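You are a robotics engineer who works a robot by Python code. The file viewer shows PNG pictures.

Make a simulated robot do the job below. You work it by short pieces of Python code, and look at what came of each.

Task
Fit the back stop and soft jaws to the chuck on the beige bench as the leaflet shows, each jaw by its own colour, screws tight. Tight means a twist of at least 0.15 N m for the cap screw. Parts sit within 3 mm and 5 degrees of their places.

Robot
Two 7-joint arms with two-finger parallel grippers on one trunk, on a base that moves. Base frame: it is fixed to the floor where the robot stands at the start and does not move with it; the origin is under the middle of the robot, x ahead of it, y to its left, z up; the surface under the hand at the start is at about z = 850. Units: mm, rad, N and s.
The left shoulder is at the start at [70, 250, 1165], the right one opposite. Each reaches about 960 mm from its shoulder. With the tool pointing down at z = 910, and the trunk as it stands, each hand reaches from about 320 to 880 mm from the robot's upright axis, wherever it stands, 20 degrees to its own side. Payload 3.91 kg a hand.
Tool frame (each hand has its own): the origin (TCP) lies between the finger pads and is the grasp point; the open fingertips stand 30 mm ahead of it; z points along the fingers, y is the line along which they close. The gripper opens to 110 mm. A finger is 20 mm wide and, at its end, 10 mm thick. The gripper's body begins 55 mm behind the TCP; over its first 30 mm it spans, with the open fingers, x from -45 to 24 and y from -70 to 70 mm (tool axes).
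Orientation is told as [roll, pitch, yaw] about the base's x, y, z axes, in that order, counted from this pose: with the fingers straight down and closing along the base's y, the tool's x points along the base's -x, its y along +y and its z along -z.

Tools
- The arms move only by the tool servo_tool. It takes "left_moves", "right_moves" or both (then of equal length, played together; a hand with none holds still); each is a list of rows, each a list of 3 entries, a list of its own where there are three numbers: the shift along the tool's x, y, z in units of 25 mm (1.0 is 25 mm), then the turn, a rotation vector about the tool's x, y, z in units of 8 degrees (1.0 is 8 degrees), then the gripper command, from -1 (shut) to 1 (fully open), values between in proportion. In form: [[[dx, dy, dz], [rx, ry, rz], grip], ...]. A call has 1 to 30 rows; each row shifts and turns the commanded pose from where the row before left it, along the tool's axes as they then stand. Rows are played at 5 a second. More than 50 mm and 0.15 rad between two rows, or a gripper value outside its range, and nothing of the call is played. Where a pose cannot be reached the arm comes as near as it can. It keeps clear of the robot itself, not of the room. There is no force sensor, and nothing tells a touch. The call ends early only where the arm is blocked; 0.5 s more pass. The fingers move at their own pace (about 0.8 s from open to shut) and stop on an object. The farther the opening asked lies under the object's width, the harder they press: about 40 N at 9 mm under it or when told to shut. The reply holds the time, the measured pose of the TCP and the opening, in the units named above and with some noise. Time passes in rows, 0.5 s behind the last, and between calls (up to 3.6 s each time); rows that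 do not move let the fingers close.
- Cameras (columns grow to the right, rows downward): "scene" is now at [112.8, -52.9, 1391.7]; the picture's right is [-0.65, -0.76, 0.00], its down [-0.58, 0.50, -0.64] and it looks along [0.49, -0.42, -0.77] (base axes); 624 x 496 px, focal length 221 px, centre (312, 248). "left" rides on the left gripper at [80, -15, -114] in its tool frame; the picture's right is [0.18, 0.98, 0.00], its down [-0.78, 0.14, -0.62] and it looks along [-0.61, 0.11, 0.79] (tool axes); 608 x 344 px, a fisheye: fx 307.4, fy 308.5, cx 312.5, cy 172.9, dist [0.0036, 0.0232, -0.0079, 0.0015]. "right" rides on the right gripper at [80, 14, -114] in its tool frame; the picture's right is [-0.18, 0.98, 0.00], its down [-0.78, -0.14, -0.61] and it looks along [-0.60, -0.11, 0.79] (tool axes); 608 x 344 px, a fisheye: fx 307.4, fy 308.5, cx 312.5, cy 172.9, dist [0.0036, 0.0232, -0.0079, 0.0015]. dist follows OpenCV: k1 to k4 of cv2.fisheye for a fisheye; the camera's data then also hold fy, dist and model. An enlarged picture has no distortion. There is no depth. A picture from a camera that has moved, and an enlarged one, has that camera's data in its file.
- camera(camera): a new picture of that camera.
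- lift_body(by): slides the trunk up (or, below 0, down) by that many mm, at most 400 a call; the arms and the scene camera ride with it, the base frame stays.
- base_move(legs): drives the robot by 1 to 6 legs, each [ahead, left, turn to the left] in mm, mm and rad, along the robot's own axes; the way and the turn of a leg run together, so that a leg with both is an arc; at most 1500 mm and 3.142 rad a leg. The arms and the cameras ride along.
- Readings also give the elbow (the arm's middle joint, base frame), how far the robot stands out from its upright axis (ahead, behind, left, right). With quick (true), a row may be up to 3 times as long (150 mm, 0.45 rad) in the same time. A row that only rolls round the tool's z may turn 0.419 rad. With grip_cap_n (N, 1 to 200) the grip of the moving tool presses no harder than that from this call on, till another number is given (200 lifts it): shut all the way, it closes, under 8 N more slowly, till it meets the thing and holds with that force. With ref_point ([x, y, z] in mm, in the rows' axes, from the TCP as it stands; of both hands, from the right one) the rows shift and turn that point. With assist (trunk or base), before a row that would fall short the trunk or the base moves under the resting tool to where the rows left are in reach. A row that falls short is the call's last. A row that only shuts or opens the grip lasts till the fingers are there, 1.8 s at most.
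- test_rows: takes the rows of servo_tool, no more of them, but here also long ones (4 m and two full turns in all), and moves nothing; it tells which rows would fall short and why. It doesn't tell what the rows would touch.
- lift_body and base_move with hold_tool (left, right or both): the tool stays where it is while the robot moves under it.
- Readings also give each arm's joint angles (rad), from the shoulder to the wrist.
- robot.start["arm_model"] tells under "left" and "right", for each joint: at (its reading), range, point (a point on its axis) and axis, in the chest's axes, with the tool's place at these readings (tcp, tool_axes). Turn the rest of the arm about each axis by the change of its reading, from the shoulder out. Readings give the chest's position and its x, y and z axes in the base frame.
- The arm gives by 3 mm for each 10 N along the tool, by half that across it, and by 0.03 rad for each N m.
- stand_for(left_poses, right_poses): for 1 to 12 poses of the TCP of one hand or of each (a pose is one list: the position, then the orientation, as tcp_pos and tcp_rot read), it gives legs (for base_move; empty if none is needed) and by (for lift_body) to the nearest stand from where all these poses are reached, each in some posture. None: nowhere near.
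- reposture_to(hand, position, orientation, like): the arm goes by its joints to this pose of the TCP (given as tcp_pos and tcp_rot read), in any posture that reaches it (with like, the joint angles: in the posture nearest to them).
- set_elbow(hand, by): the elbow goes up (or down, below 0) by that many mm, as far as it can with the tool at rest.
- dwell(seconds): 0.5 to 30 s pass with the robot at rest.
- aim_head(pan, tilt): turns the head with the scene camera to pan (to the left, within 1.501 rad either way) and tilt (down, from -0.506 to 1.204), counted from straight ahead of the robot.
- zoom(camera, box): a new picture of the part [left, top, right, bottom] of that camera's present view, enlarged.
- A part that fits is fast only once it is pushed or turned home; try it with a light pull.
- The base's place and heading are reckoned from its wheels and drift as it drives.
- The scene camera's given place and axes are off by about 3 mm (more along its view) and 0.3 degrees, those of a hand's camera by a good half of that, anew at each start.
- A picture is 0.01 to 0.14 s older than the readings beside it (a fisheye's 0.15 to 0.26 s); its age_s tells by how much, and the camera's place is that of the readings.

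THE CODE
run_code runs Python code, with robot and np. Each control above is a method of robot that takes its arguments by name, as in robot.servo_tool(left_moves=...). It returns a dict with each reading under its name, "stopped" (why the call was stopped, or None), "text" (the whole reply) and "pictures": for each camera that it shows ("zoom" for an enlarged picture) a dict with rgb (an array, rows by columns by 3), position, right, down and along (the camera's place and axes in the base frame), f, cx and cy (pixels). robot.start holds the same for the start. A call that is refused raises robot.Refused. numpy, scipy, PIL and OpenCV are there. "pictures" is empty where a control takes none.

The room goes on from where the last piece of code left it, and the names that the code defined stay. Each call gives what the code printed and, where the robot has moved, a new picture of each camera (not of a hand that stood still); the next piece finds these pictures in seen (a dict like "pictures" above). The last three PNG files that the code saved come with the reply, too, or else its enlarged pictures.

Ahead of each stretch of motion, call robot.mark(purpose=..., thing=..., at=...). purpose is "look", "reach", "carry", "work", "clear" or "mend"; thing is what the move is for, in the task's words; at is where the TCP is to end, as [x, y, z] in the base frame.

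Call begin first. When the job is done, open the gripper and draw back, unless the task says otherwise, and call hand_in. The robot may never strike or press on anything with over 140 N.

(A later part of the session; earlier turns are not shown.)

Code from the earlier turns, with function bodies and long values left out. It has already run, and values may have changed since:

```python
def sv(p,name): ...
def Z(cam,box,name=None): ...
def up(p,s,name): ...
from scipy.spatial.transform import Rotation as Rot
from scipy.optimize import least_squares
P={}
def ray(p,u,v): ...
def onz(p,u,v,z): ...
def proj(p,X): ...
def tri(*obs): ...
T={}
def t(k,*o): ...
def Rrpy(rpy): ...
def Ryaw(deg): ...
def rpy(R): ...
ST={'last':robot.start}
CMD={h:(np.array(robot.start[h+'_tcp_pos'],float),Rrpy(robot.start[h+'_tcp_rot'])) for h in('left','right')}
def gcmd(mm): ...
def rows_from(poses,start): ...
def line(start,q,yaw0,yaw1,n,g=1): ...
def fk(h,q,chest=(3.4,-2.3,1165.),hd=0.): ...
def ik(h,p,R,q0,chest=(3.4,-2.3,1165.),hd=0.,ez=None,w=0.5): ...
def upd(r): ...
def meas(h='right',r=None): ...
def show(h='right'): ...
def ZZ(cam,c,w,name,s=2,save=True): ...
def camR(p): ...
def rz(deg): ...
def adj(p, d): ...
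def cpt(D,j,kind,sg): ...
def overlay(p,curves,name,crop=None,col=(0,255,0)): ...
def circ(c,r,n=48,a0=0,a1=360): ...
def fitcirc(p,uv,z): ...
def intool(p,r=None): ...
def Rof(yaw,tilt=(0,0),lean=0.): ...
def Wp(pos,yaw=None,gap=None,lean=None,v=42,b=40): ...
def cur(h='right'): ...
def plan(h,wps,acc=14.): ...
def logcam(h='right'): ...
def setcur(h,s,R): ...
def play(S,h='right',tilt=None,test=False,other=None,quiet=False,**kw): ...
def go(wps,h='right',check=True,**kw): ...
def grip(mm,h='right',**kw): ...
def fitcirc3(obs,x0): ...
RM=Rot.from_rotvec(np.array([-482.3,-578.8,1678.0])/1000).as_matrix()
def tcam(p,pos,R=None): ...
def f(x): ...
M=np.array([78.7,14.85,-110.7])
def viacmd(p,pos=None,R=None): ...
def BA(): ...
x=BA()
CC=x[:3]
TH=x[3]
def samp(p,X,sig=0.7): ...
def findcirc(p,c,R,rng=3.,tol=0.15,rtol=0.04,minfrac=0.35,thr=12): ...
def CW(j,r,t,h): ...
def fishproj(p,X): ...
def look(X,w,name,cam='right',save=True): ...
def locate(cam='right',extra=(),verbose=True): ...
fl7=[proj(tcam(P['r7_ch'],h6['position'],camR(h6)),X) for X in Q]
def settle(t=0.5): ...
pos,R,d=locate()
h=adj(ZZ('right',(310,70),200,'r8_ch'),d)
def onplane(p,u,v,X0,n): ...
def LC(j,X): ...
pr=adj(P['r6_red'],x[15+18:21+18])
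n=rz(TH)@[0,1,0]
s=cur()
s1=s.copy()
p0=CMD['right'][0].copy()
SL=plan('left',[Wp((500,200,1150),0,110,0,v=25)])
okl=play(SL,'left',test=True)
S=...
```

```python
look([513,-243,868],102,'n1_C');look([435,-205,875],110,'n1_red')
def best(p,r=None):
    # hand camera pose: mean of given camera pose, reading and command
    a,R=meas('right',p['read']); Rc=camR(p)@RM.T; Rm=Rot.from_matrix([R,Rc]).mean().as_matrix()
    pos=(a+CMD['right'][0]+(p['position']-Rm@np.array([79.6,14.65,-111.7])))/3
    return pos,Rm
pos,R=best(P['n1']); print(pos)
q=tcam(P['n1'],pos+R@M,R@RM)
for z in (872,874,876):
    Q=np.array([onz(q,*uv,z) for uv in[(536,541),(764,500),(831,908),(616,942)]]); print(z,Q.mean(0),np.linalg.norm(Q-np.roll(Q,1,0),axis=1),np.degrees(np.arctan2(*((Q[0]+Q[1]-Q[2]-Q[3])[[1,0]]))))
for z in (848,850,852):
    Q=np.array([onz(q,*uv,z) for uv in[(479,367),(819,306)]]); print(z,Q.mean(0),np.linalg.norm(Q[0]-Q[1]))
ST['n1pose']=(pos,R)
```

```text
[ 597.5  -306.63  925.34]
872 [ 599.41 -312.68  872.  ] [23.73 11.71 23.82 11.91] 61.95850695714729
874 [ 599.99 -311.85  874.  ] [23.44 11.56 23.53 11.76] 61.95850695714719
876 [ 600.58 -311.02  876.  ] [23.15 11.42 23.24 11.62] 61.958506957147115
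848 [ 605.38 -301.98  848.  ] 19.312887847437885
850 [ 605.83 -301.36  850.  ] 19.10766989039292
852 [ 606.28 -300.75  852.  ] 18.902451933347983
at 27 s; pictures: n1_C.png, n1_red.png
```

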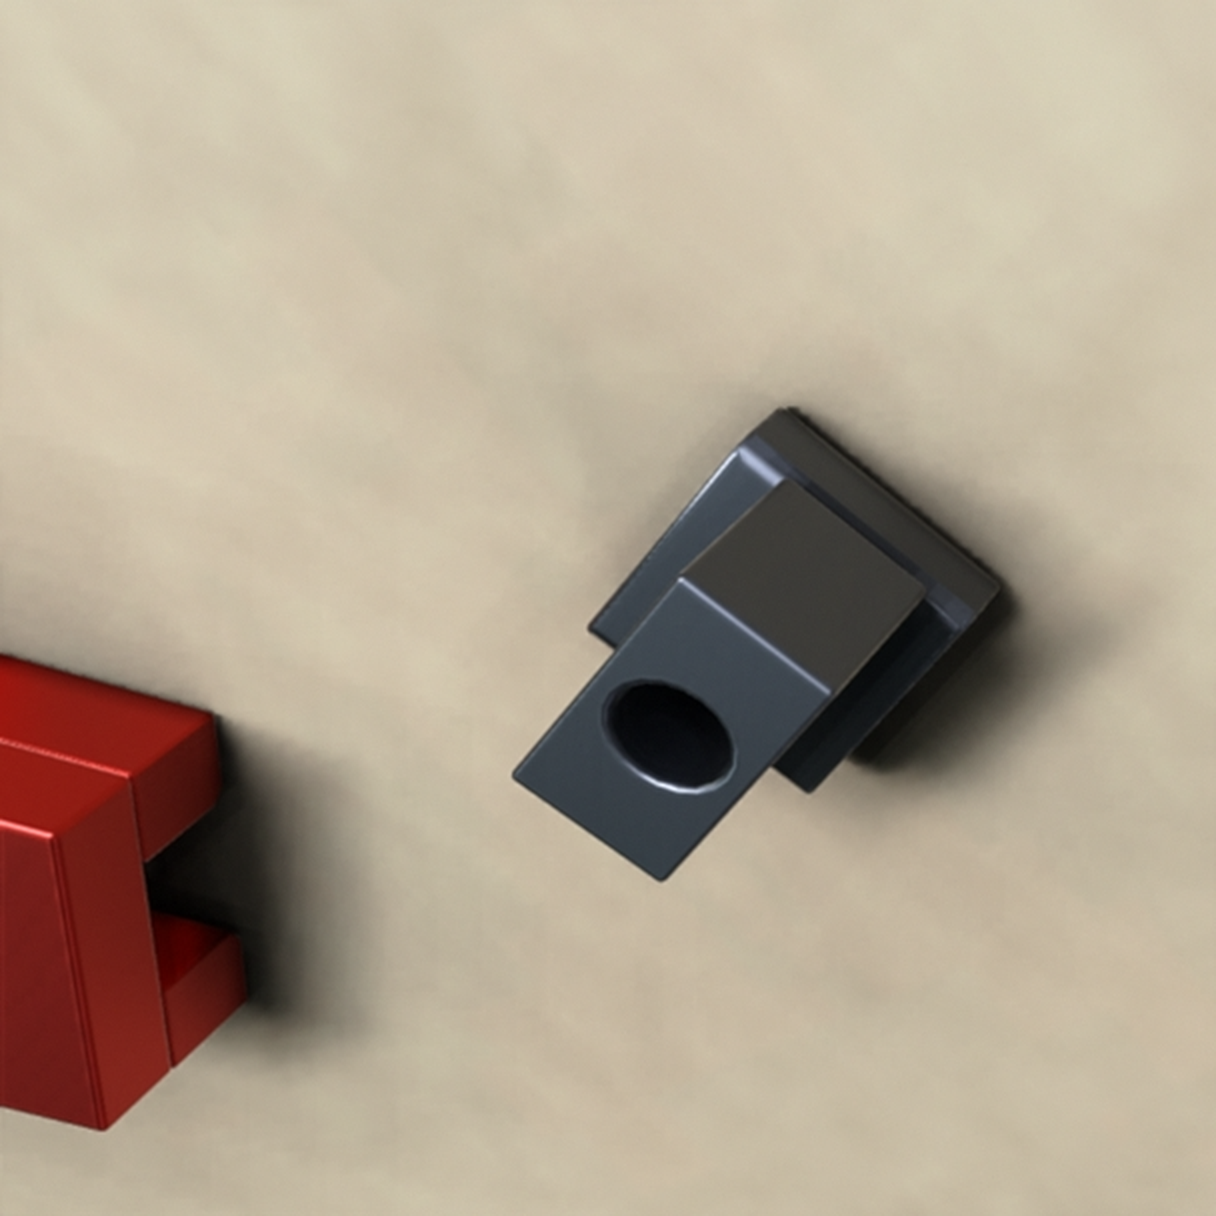

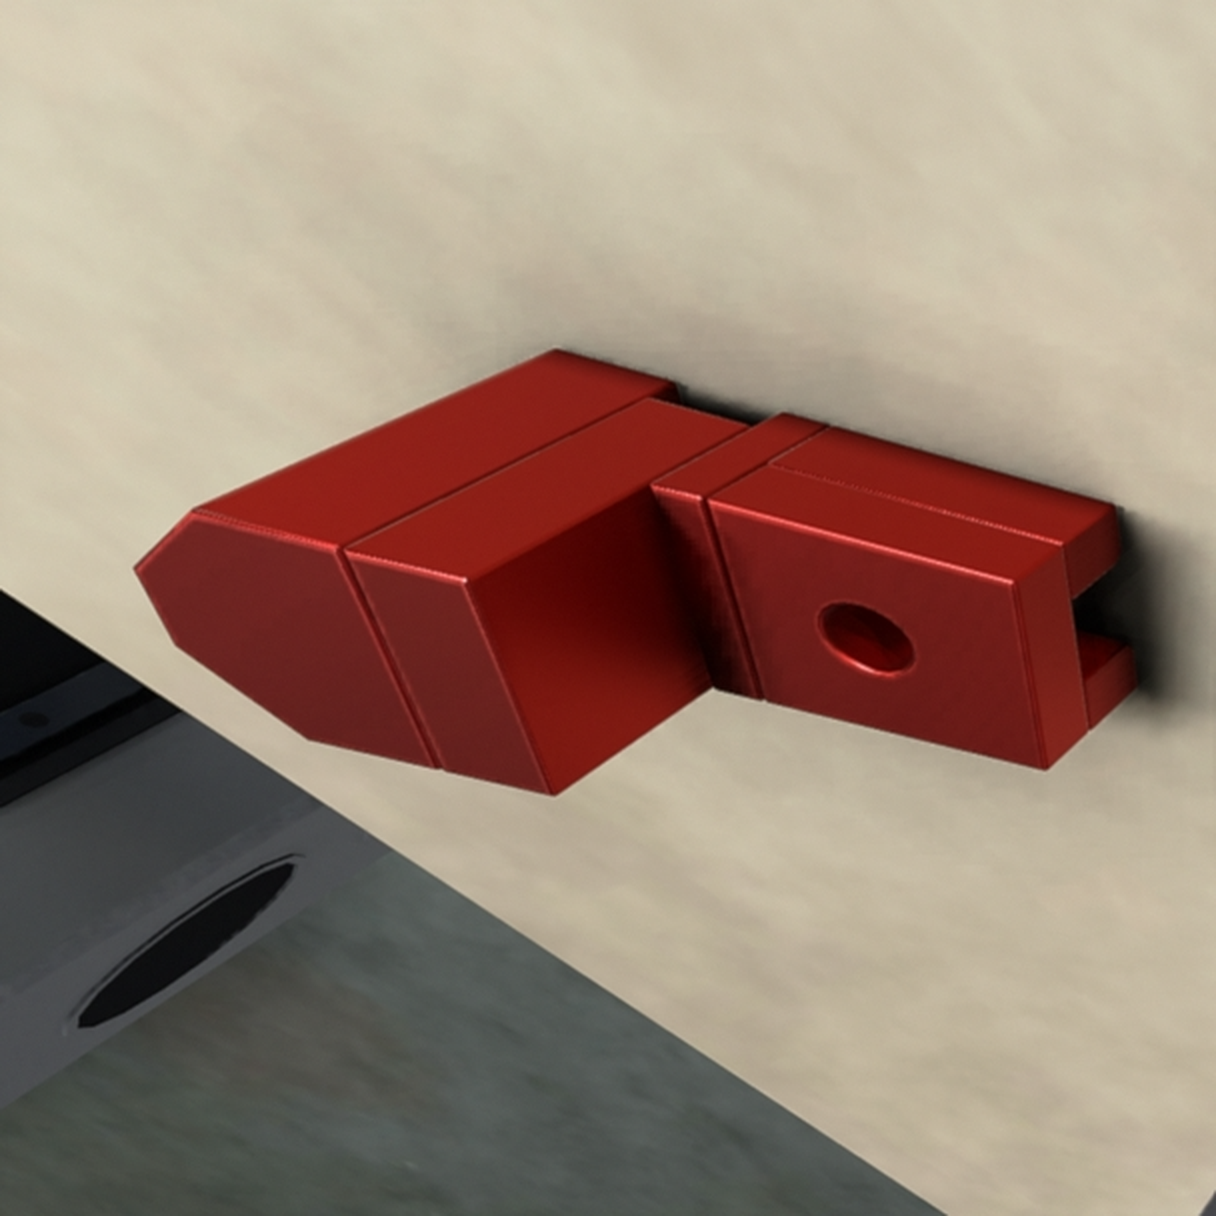

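```python
g=lambda i:x[15+6*i:21+6*i]
pos,R=ST['n1pose']; H=lambda k:tcam(P[k],pos+R@M,R@RM)
s2a=adj(P['s_p2'],g(2)); s1a=adj(P['s_p1'],g(2)); r2a=adj(P['r_p2'],g(0))
t('nutC',(H('n1_C'),669,735),(r2a,177,829),(s2a,968,123))
t('nutB',(H('n1'),689,730),(s1a,926,606))
t('red_hole',(H('n1_red'),866,640),(r2a,311,613),(s2a,1028,374))
t('red_t1',(H('n1_red'),466,579),(r2a,430,625),(s2a,924,373))
t('red_t2',(H('n1_red'),555,796),(r2a,402,552),(s2a,1042,404))
t('red_o1',(H('n1_red'),1014,581),(r2a,272,683),(s2a,1002,302))
t('red_o2',(H('n1_red'),1047,770),(r2a,241,617),(s2a,1114,332))
t('nutA',(adj(P['r1_yj'],g(1)),541,196),(s1a,577,619))
t('yel_hole',(adj(P['r1_yj'],g(1)),435,650),(s1a,589,459))
t('blu_hole',(s2a,255,625),(r2a,787,690))
e=(T['red_o1']+T['red_o2']-T['red_t1']-T['red_t2']); e[2]=0; e/=np.linalg.norm(e); n=np.array([-e[1],e[0],0]); print(np.degrees(np.arctan2(e[1],e[0])))
hp=H('n1_red'); hole=onz(hp,866,640,T['red_hole'][2]); o1=onz(hp,1014,581,hole[2]);o2=onz(hp,1047,770,hole[2]); print('w',np.linalg.norm(o1-o2))
for nm,uv in dict(o1=(1014,581),mid=(1063,545),bot=(1117,505),step=(650,485),top=(466,579),t2=(341,546),nose=(195,511),noseb=(557,348),g1=(675,381),g1t=(650,399),g2=(782,412),g2t=(748,426),sl=(827,425)).items():
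    X=onplane(hp,*uv,o1,n); print(nm,round((X-hole)@e,2),round(X[2],2))
for uv in[(133,568),(173,643)]: X=onz(hp,*uv,T['red_t1'][2]); print('nose',(X-hole)@e,(X-hole)@n)
for uv in[(1117,505),(1120,563),(1135,644),(1138,688),(1070,597),(1080,682)]: X=onplane(hp,*uv,o1,e); print('end',round((X-hole)@n,2),round(X[2],2))
hc=H('n1_C'); z=T['nutC'][2]; Q=np.array([onz(hc,*uv,z) for uv in[(679,579),(831,693),(663,883),(512,775)]]); e=Q[0]+Q[1]-Q[2]-Q[3]; e/=np.linalg.norm(e); n=np.array([-e[1],e[0],0]); print(Q.mean(0),np.linalg.norm(Q-np.roll(Q,1,0),axis=1),np.degrees(np.arctan2(e[1],e[0])))
for uv in[(783,407),(1004,587),(790,479),(926,590),(752,436),(972,618)]: X=onplane(hc,*uv,Q[0],e); print('nut end',round((X-Q.mean(0))@n,2),round(X[2],2))
```

```text
nutC [ 513.1  -245.65  875.3 ] [0.49, 0.62, 0.22]
nutB [ 600.33 -311.5   874.9 ] [0.02, 0.02]
red_hole [ 443.09 -214.2   870.53] [0.64, 0.73, 0.15]
red_t1 [ 445.25 -189.6   892.13] [0.54, 0.71, 0.27]
red_t2 [ 420.47 -205.23  892.36] [0.68, 0.72, 0.06]
red_o1 [ 465.04 -221.51  870.3 ] [0.65, 0.92, 0.5]
red_o2 [ 440.11 -237.04  870.23] [0.72, 0.93, 0.41]
nutA [ 658.58 -234.01  875.97] [0.14, 0.14]
yel_hole [ 722.08 -273.11  870.83] [0.32, 0.32]
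blu_hole [498.91 -45.31 871.94] [0.26, 0.26]
-58.2578421611747
w 29.285105106128956
o1 17.9 870.53
mid 18.08 861.68
bot 18.26 851.07
step -18.76 870.87
top -19.49 892.43
t2 -30.27 892.25
nose -42.1 892.52
noseb -42.42 851.2
g1 -30.28 851.16
g1t -29.53 855.84
g2 -18.85 851.33
g2t -19.43 855.78
sl -13.96 851.39
nose -51.27623280239657 4.766848435152751
nose -51.36329811401013 -4.77854612232624
end 14.69 850.48
end 6.23 851.22
end -7.68 850.09
end -14.97 850.53
end 7.2 861.46
end -6.01 861.83
[ 513.58 -246.06  875.3 ] [22.85 11.42 23.15 11.74] 2.9725456826364436
nut end 9.34 850.88
nut end -9.78 850.93
nut end 5.58 857.7
nut end -5.86 857.95
nut end 9.25 856.43
nut end -9.46 857.03
at 27 s; pictures: none, as the robot has not moved
```

```python
off=CMD['right'][0]-ST['n1pose'][0]
G=np.array([600.25,-311.5,898.4])+off
go([Wp(G+[0,0,9],-118,22,v=10,b=5),Wp(G,v=8)]); grip(0); settle()
ZZ('right',(308,105),102,'n1_g')
```

```text
4 rows every row is in reach
stopped None t 28.2 pos [600.9, -311.2, 897.8] rot [  -0.34    0.06 -118.03] gap 22.1 q [1.475, 0.927, -1.635, 1.71, -1.646, 1.436, -0.291] elbow [324.0, -555.0, 1139.6] cmd [ 600.75 -311.87  898.06] [   0.    0. -118.]
cam in read [  79.95   14.6  -112.61] in cmd [  80.5    15.13 -112.34] rot [-483.06 -577.08 1678.84]
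stopped None t 28.8 pos [601.2, -311.3, 897.8] rot [  -0.06    0.06 -118.03] gap 11.1 q [1.475, 0.927, -1.635, 1.71, -1.649, 1.436, -0.29] elbow [326.2, -560.3, 1140.5] cmd [ 600.75 -311.87  898.06] [   0.    0. -118.]
cam in read [  79.66   13.96 -112.93] in cmd [  80.25   14.24 -112.74] rot [-483.99 -577.72 1679.9 ]
at 29 s; pictures: scene, right, n1_g.png
```

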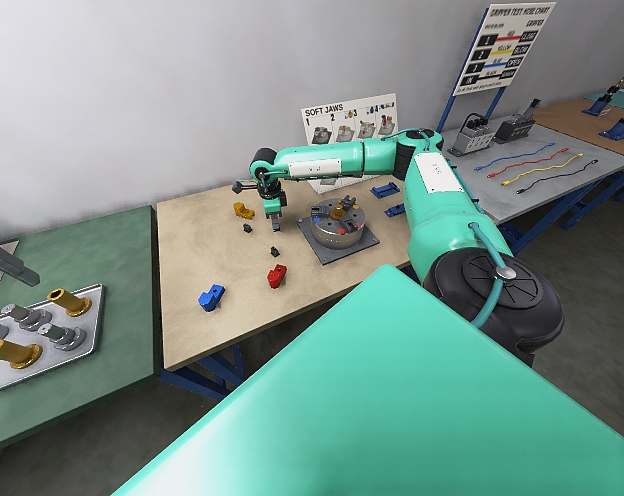

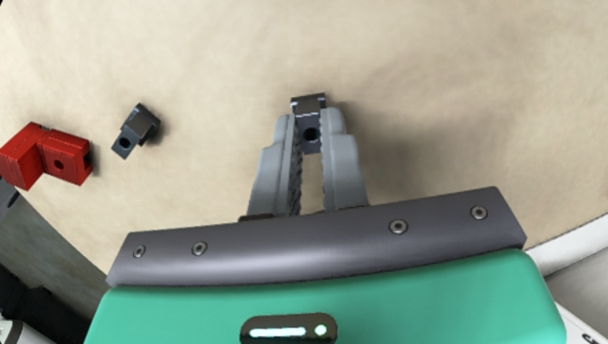

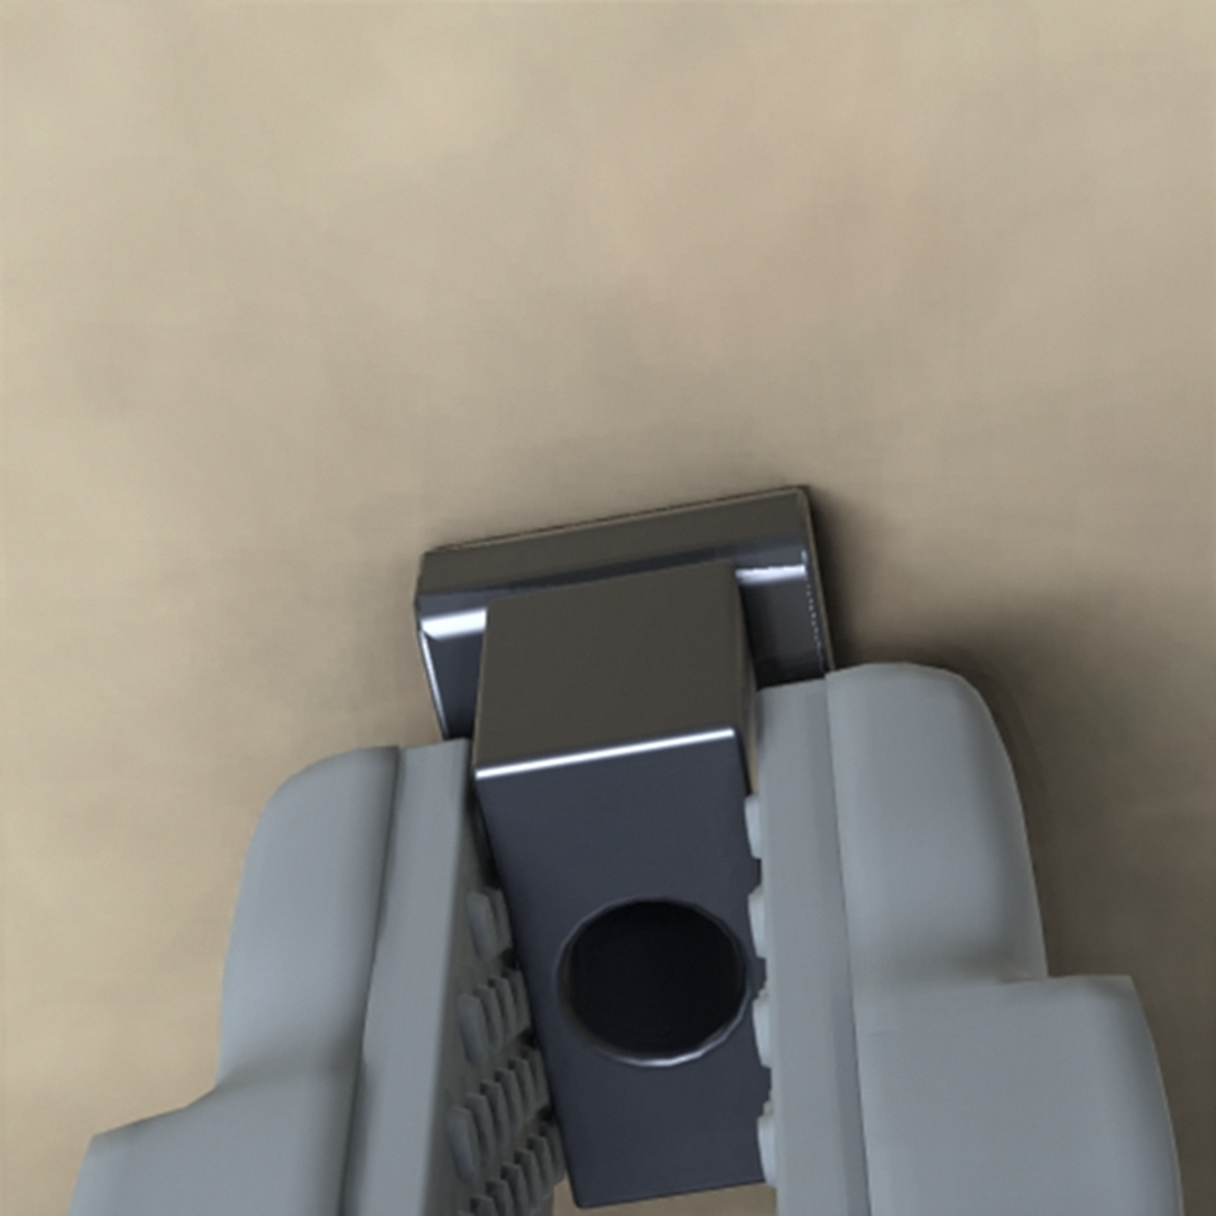

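```python
def nutpts(kind): return {'tl':(11.4,-5.7,0),'tr':(11.4,5.7,0),'fl':(-11.4,-5.7,0),'fr':(-11.4,5.7,0),'h':(0,0,0),'bl':(11.4,-9.5,24),'br':(11.4,9.5,24),'nl':(11.4,-5.7,17.2),'nr':(11.4,5.7,17.2)}[kind]
def fitnut(p,obs):
    q=tcam(p,M)
    def f(x):
        R=Rot.from_rotvec(x[3:]/1000).as_matrix()
        return np.r_[np.concatenate([proj(q,x[:3]+R@np.array(nutpts(k)))-uv for k,uv in obs.items()])/2,x[3:]/np.array([10,20,10]),(x[2]-23.3)/0.7]
    s=least_squares(f,[0,0,23.5,0,0,0]); print('nut top centre in tool',s.x,'res',np.round(s.fun*2,1)); return s.x
NUT=fitnut(P['n1_g'],dict(tl=(475,775),tr=(735,730),h=(654,982),fl=(577,1209),bl=(424,551),br=(808,485)))
j=1; yw=TH+120-360; p0=CMD['right'][0].copy(); A=CW(j,103,0,3+47.3); print(A,yw)
robot.mark(purpose='carry',thing='T-nut',at=CW(j,71.5,0,49.5).round(1).tolist())
go([Wp(p0+[0,0,40],v=25,b=20),Wp((585,-350,1025),-112),Wp(CW(j,106,0,92),yw,b=30),Wp(A,v=15)]); settle()
pos,R,d=locate(); ZZ('right',(308,85),120,'n1_a'); look(CW(j,85,0,15),50,'n1_s','scene')
```

```text
nut top centre in tool [ 0.62  0.18 21.65 -6.06  2.6  -2.21] res [-0.9  0.   1.3  2.2 -0.7 -1.6  1.1 -3.9 -2.1  1.6  1.3  1.3 -1.2  0.3 -0.4 -4.7]
[ 481.28 -556.08  983.26] -75.13219418848314
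13 rows every row is in reach
stopped None t 32.7 pos [480.1, -556.5, 981.3] rot [ -0.11  -0.06 -75.11] gap 11.1 q [1.567, 1.501, -1.543, 1.808, -1.569, 1.595, -1.522] elbow [117.8, -646.4, 1166.5] cmd [ 481.28 -556.08  983.26] [  0.     0.   -75.13]
cam in read [  80.1    14.89 -112.71] in cmd [  80.11   13.84 -110.64] rot [-481.25 -579.69 1678.09]
dots [(0, np.float64(0.71)), (5, np.float64(1.0)), (6, np.float64(0.87))] res 0.3 d [ 0.37 -0.84 -0.15 -0.27 -0.58 -1.38]
true tcp [ 479.45 -555.62  983.7 ] minus cmd [-1.83  0.46  0.43] minus read [-0.15  0.48  1.9 ] rot err mrad [-1.83  2.11 -1.64]
at 33 s; pictures: scene, right, n1_a.png, n1_s.png
```

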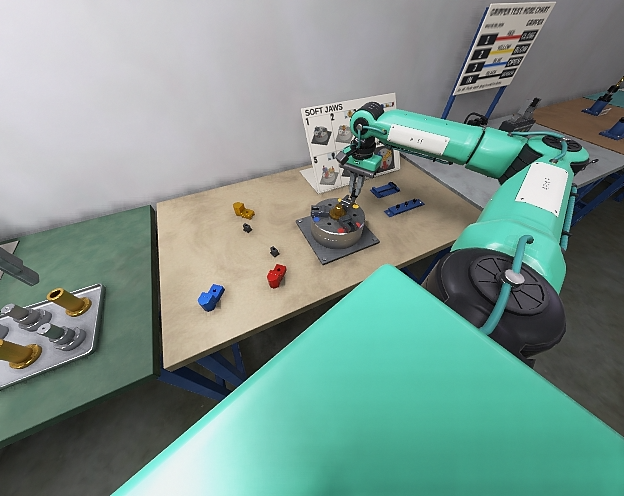

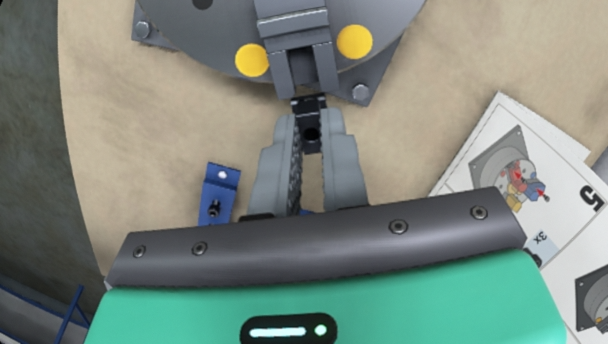

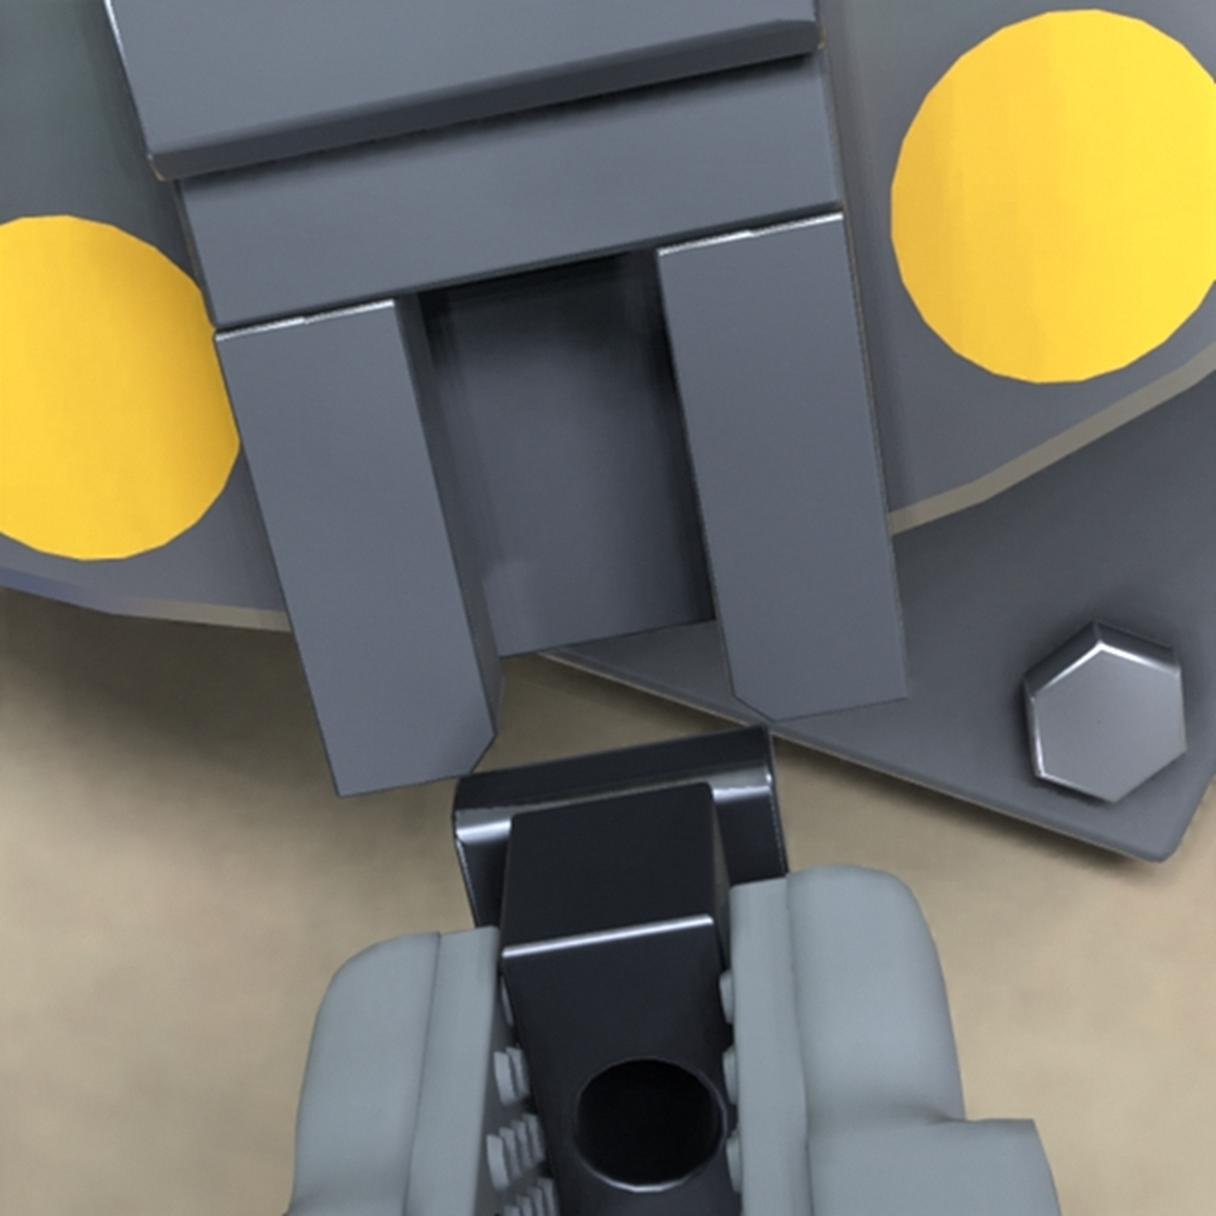

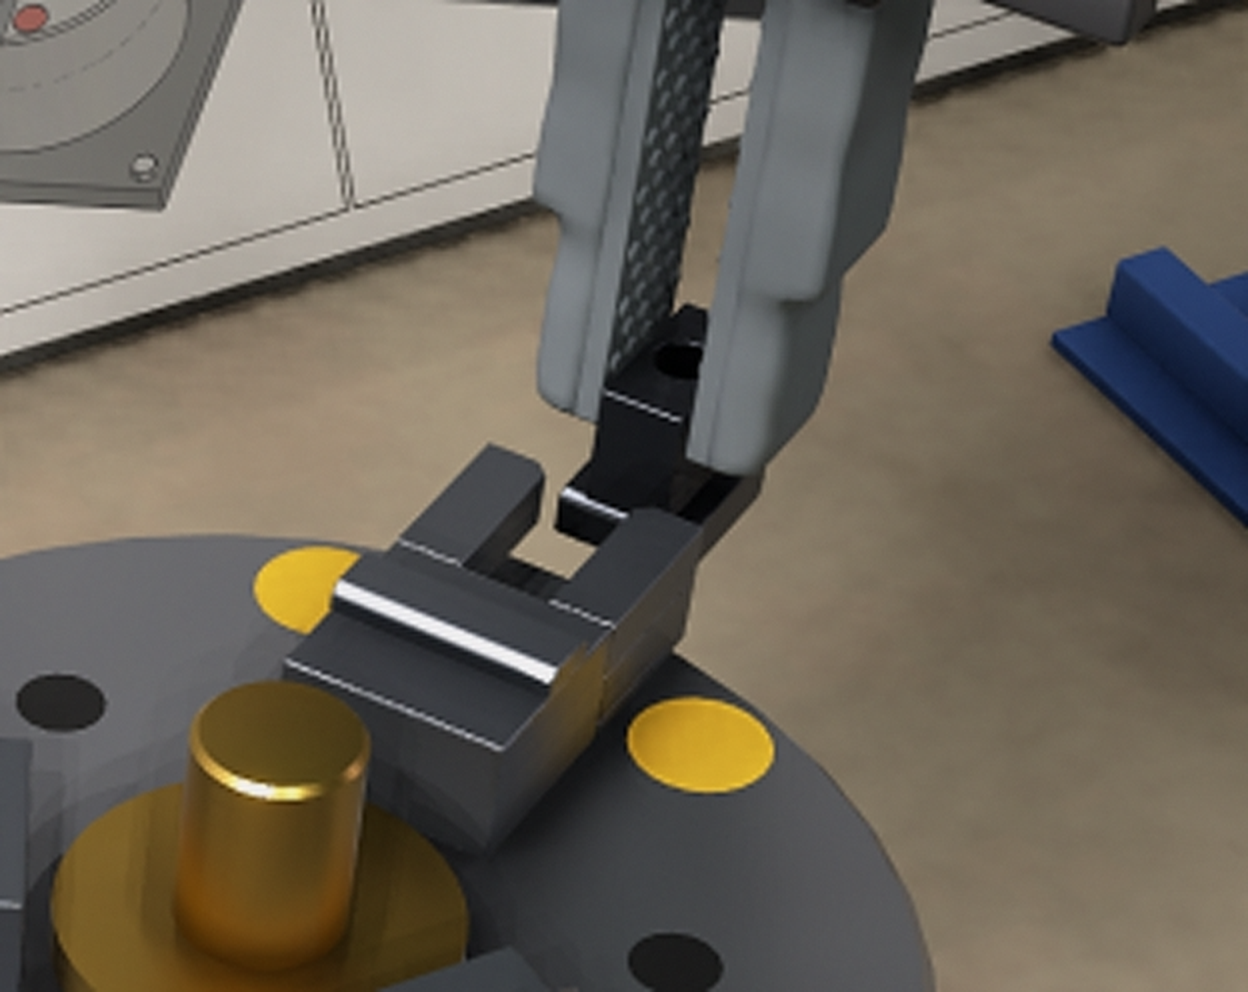

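```python
ha=adj(P['n1_a'],d); ds=locate('scene'); sa=adj(P['n1_s'],ds)
for nm,a_,b_ in [('tl',(502,955),(606,392)),('tr',(713,918),(683,420)),('hole',(650,1125),(683,360)),('bl',(459,779),(557,528)),('outL',(338,796),(491,444)),('outR',(907,697),(703,528)),('seL',(393,301),(461,562)),('seR',(659,252),(551,601)),('seoL',(217,339),(400,542))]:
    X,e=tri((ha,*a_),(sa,*b_)); print(nm,LC(1,X),e)
for nm,uv in dict(outL=(338,796),outR=(907,697),seL=(393,301),seR=(659,252),cL=(495,735),cR=(735,693)).items(): print(nm,LC(1,onz(ha,*uv,CC[2]+17.7)))
for z in(26,27,28):
    a_,b_=onz(ha,502,955,CC[2]+z),onz(ha,713,918,CC[2]+z); c_,e_=onz(ha,459,779,CC[2]+z-24),onz(ha,769,726,CC[2]+z-24); print(z,LC(1,a_),LC(1,b_),np.linalg.norm(a_-b_),LC(1,c_),LC(1,e_),np.linalg.norm(c_-e_))
```

```text
dots [(0, np.float64(0.92)), (1, np.float64(0.91)), (2, np.float64(0.92)), (3, np.float64(0.54)), (4, np.float64(0.93)), (5, np.float64(0.54)), (6, np.float64(0.89)), (7, np.float64(0.96))] res 0.6 d [-3.51  1.09  3.66 -0.12  1.2  -2.5 ]
tl [83.76 -3.32 35.53] [3.71, 3.71]
tr [99.1  -0.4  17.39] [4.68, 4.68]
hole [103.22  -1.75  26.51] [0.14, 0.14]
bl [80.   -3.96 17.7 ] [6.46, 6.46]
outL [66.19 -2.76 41.29] [10.68, 10.68]
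outR [101.13   4.42  -3.43] [13.62, 13.62]
seL [54.61 -1.25 25.65] [5.1, 5.1]
seR [64.96  1.34  9.82] [5.78, 5.78]
seoL [47.36 -2.31 36.55] [11.69, 11.69]
outL [ 84.61 -15.75  17.7 ]
outR [84.56 15.77 17.7 ]
seL [59.78 -6.59 17.7 ]
seR [59.88  6.71 17.7 ]
cL [82.7  -6.48 17.7 ]
cR [82.68  6.71 17.7 ]
26 [91.54 -7.63 26.  ] [91.41  3.92 26.  ] 11.554924524266438 [ 91.56 -11.44   2.  ] [91.58  7.63  2.  ] 19.073537995421333
27 [91.04 -7.48 27.  ] [90.9   3.99 27.  ] 11.46951512014672 [ 91.13 -11.28   3.  ] [91.15  7.67  3.  ] 18.953796031186474
28 [90.53 -7.32 28.  ] [90.4   4.06 28.  ] 11.384105716026975 [ 90.71 -11.13   4.  ] [90.73  7.71  4.  ] 18.83405406695156
at 33 s; pictures: 175_zoom.png
```

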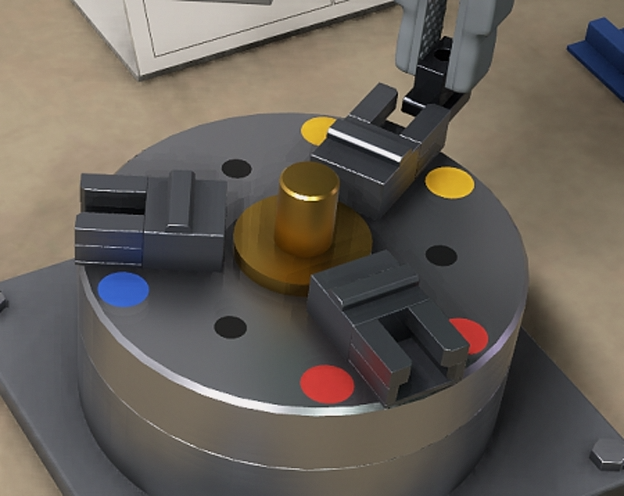

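```python
for nm,a_,b_ in [('tl',(502,955),(683,420)),('tr',(713,918),(606,392)),('hole',(650,1125),(683,360)),('br',(769,726),(557,528)),('outR',(907,697),(491,444)),('outL',(338,796),(703,528)),('seR',(659,252),(461,562)),('seL',(393,301),(551,601)),('seoR',(842,214),(400,542)),('flhl',(768,777),(565,490))]:
    X,e=tri((ha,*a_),(sa,*b_)); print(nm,LC(1,X),e)
```

```text
tl [91.46 -7.73 26.52] [0.23, 0.23]
tr [91.6   3.67 26.11] [0.34, 0.34]
hole [103.22  -1.75  26.51] [0.14, 0.14]
br [91.47  7.37  2.82] [0.36, 0.36]
outR [84.95 15.65 17.01] [0.16, 0.16]
outL [ 84.89 -15.88  17.02] [0.01, 0.01]
seR [60.02  6.56 17.5 ] [0.16, 0.16]
seL [59.97 -6.74 17.15] [0.08, 0.08]
seoR [60.11 15.56 16.74] [0.21, 0.21]
flhl [91.85  7.16  8.91] [0.24, 0.24]
at 33 s; pictures: none, as the robot has not moved
```

```python
def LV(j,r,t,h): return rz(TH+120*j)@np.array([r,t,h],float)
robot.mark(purpose='work',thing='T-nut',at=CW(j,71.5,0,49.5).round(1).tolist())
p0=CMD['right'][0].copy(); nut0=np.array([103.1,-1.85,26.6]); tcp0=LC(1,pos)
go([Wp(p0+LV(j,-3,1.85,0.25),v=3,b=1),Wp(p0+LV(j,-9.6,1.85,0.25),v=3)]); settle()
pos,R,d=locate(); print('nut now',nut0+LC(1,pos)-tcp0); ZZ('right',(308,85),120,'n1_b')
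```

```text
4 rows every row is in reach
stopped None t 34.5 pos [480.1, -547.0, 981.9] rot [ -0.17  -0.17 -75.11] gap 11.1 q [1.564, 1.492, -1.539, 1.827, -1.569, 1.597, -1.494] elbow [122.0, -648.0, 1165.7] cmd [ 480.6  -546.33  983.51] [  0.     0.   -75.13]
cam in read [  80.07   14.41 -112.98] in cmd [  79.89   14.07 -111.09] rot [-480.62 -580.18 1679.83]
dots [(0, np.float64(1.0)), (5, np.float64(1.0)), (6, np.float64(0.84))] res 0.3 d [ 0.45 -0.89 -0.85 -0.13 -0.22  0.72]
true tcp [ 479.13 -546.1   983.61] minus cmd [-1.47  0.23  0.1 ] minus read [-0.87  1.3   1.71] rot err mrad [ 4.24  0.12 -0.63]
nut now [93.82  0.28 26.51]
at 35 s; pictures: scene, right, n1_b.png
```

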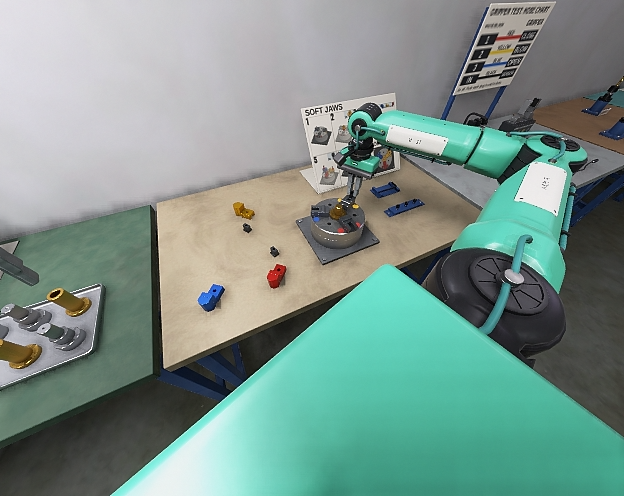

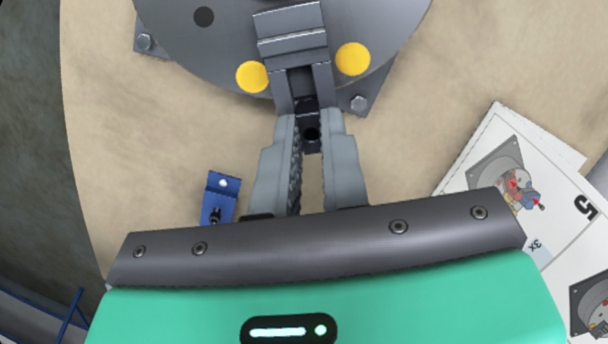

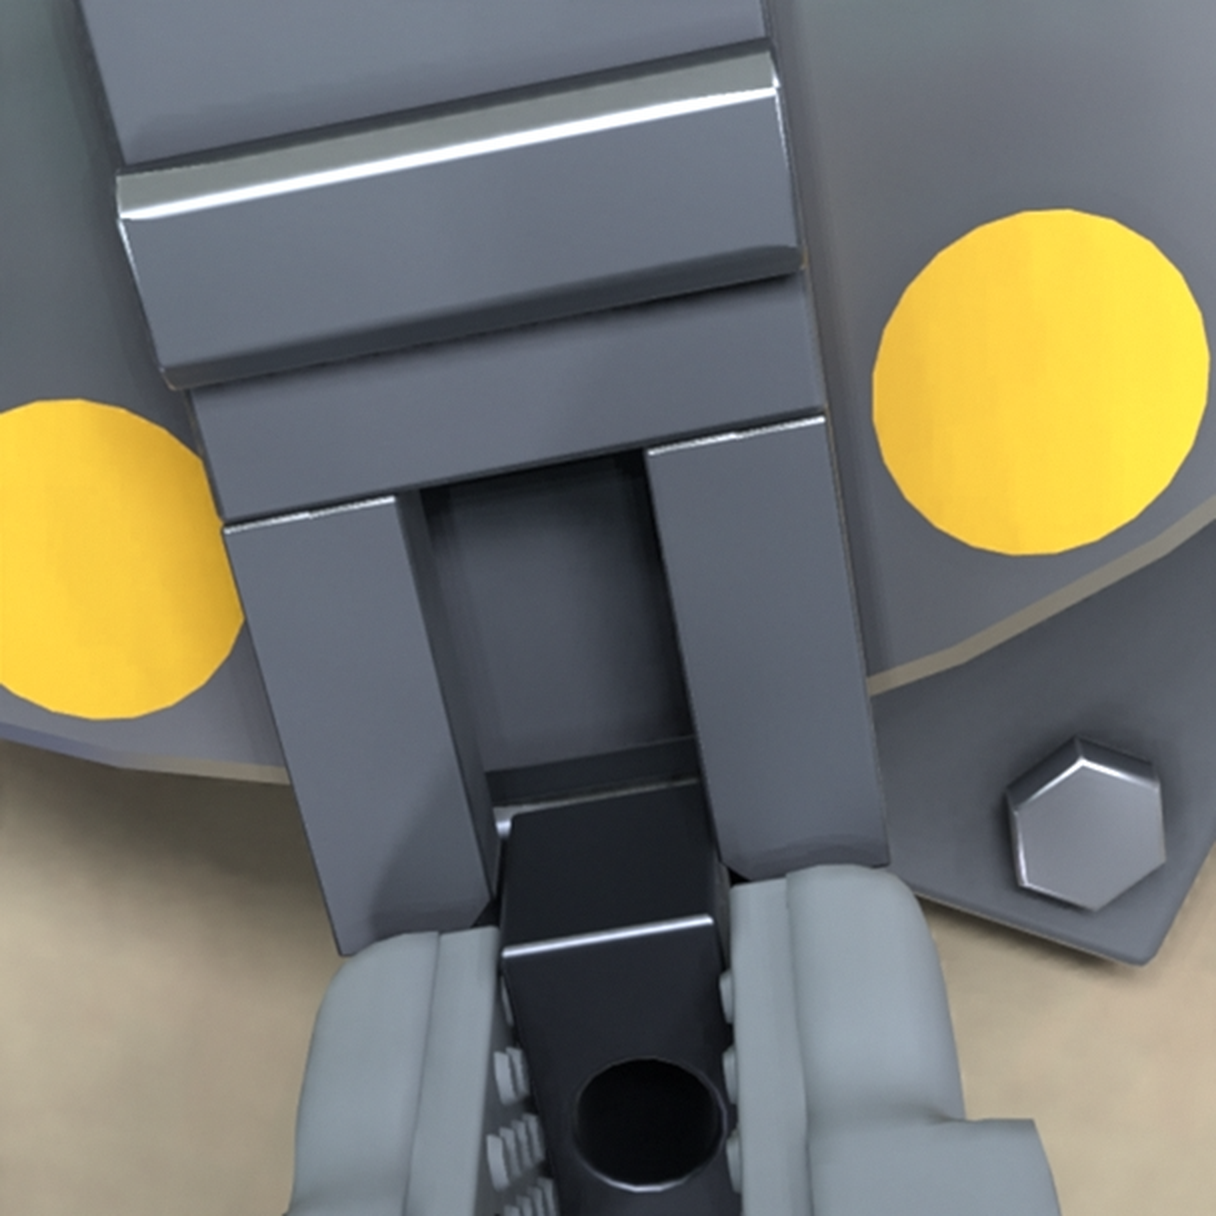

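```python
p0=CMD['right'][0].copy()
go([Wp(p0+LV(j,-22.9,-0.2,-0.3),v=7)]); settle()
pos,R,d=locate(); print('nut now',nut0+LC(1,pos)-tcp0); hb=adj(ZZ('right',(308,85),120,'n1_c'),d)
print(LC(1,onz(hb,650,1125,CC[2]+26.2)))
```

```text
4 rows every row is in reach
stopped None t 36.0 pos [474.4, -526.3, 982.0] rot [ -0.17   0.   -75.17] gap 11.1 q [1.557, 1.492, -1.531, 1.885, -1.566, 1.595, -1.436] elbow [121.1, -647.8, 1166.6] cmd [ 474.53 -524.25  983.21] [  0.     0.   -75.13]
cam in read [  79.3    15.07 -112.35] in cmd [  77.34   14.81 -111.09] rot [-482.64 -575.77 1679.89]
dots [(0, np.float64(1.0)), (1, np.float64(1.0)), (3, np.float64(0.82)), (5, np.float64(1.0)), (6, np.float64(0.84))] res 1.0 d [-0.87 -0.    0.1   0.66  0.3  -0.89]
true tcp [ 473.71 -525.34  983.52] minus cmd [-0.82 -1.09  0.3 ] minus read [-0.69  0.96  1.52] rot err mrad [ 2.25  1.63 -2.25]
nut now [72.36  0.38 26.42]
[72.35  0.6  26.2 ]
at 37 s; pictures: scene, right, n1_c.png
```

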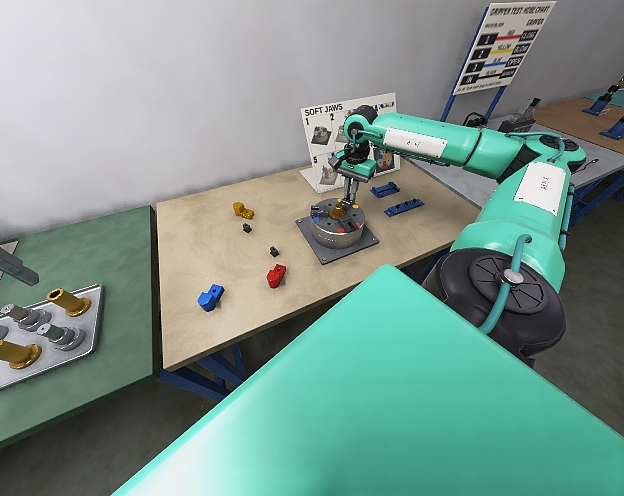

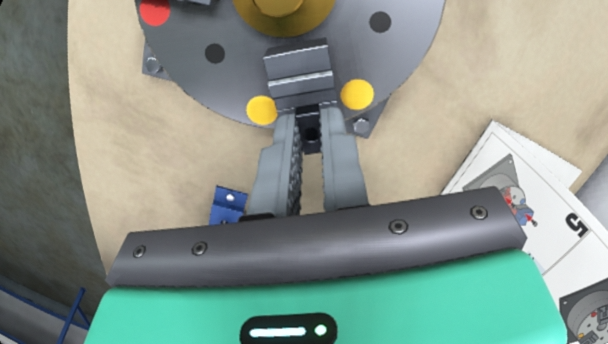

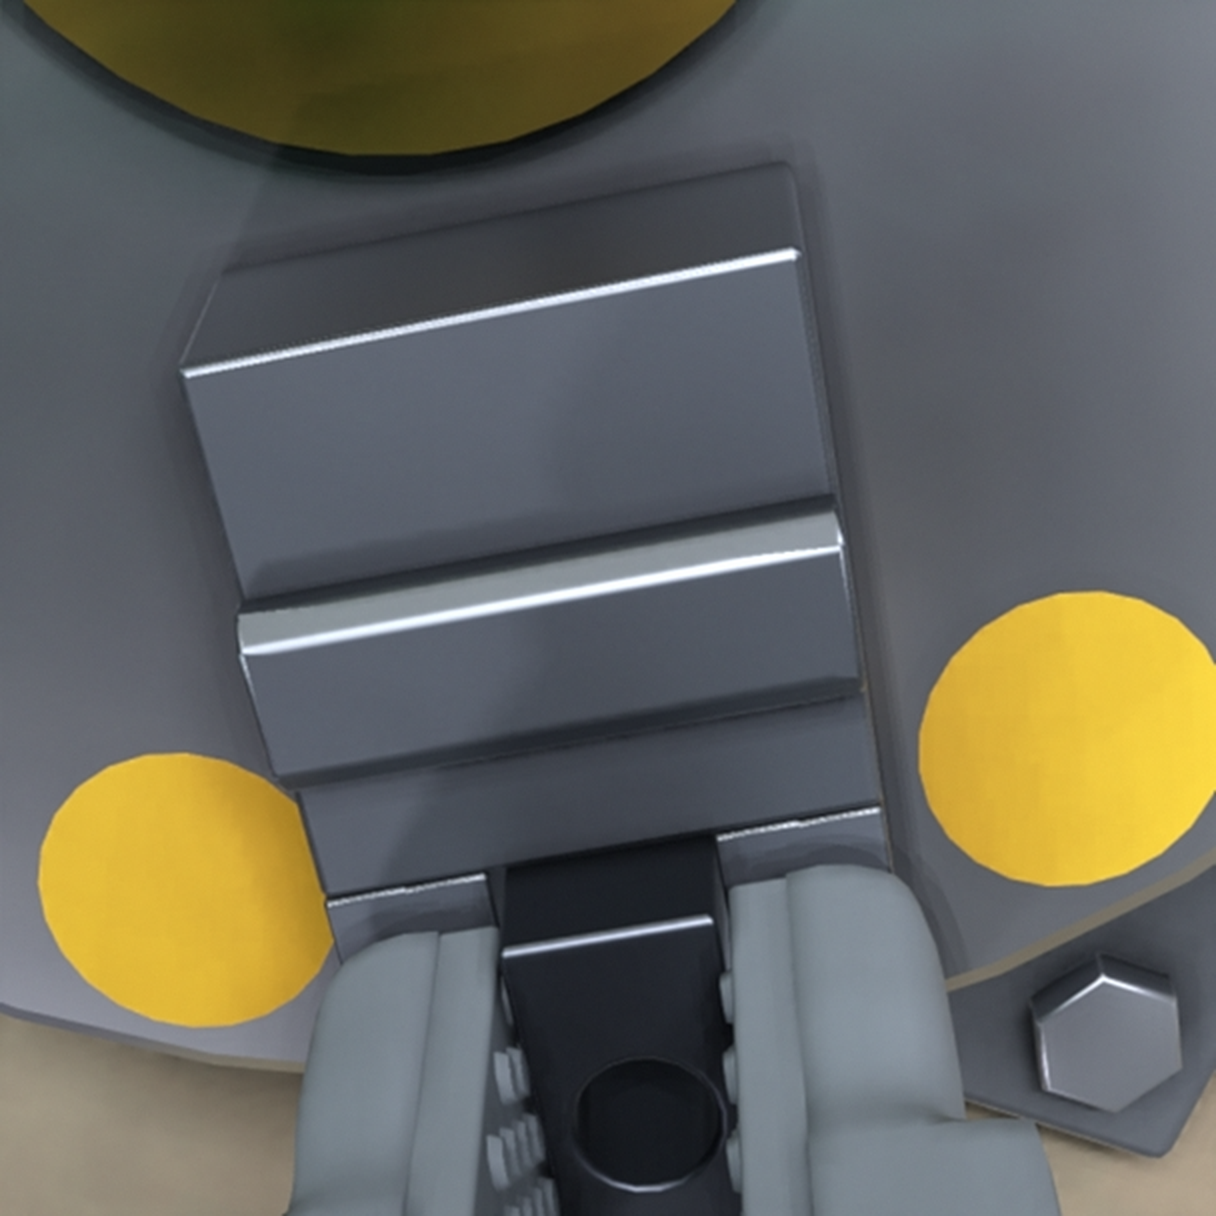

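```python
p0=CMD['right'][0].copy()
go([Wp(p0+LV(j,-1.2,-0.5,-0.5),v=2)]); settle()
pos,R,d=locate(); print('nut now',nut0+LC(1,pos)-tcp0); hb=adj(ZZ('right',(308,85),120,'n1_c'),d)
print(LC(1,onz(hb,650,1125,CC[2]+26.0)))
```

```text
1 rows every row is in reach
stopped None t 36.9 pos [474.3, -526.2, 982.0] rot [ -0.06  -0.06 -75.17] gap 11.1 q [1.557, 1.492, -1.531, 1.887, -1.569, 1.595, -1.435] elbow [121.1, -647.8, 1166.6] cmd [ 473.74 -523.21  982.71] [  0.     0.   -75.13]
cam in read [  79.94   13.22 -112.59] in cmd [  77.02   13.16 -111.79] rot [-482.21 -579.84 1679.81]
dots [(0, np.float64(1.0)), (1, np.float64(1.0)), (3, np.float64(0.81)), (5, np.float64(1.0)), (6, np.float64(0.84))] res 0.9 d [ 1.38  0.24 -0.26  0.9  -0.42  0.12]
true tcp [ 473.62 -525.15  983.48] minus cmd [-0.13 -1.94  0.77] minus read [-0.68  1.05  1.48] rot err mrad [-1.81 -0.15 -2.78]
nut now [72.16  0.33 26.38]
[72.35  0.55 26.  ]
at 37 s; pictures: scene, n1_c.png
```

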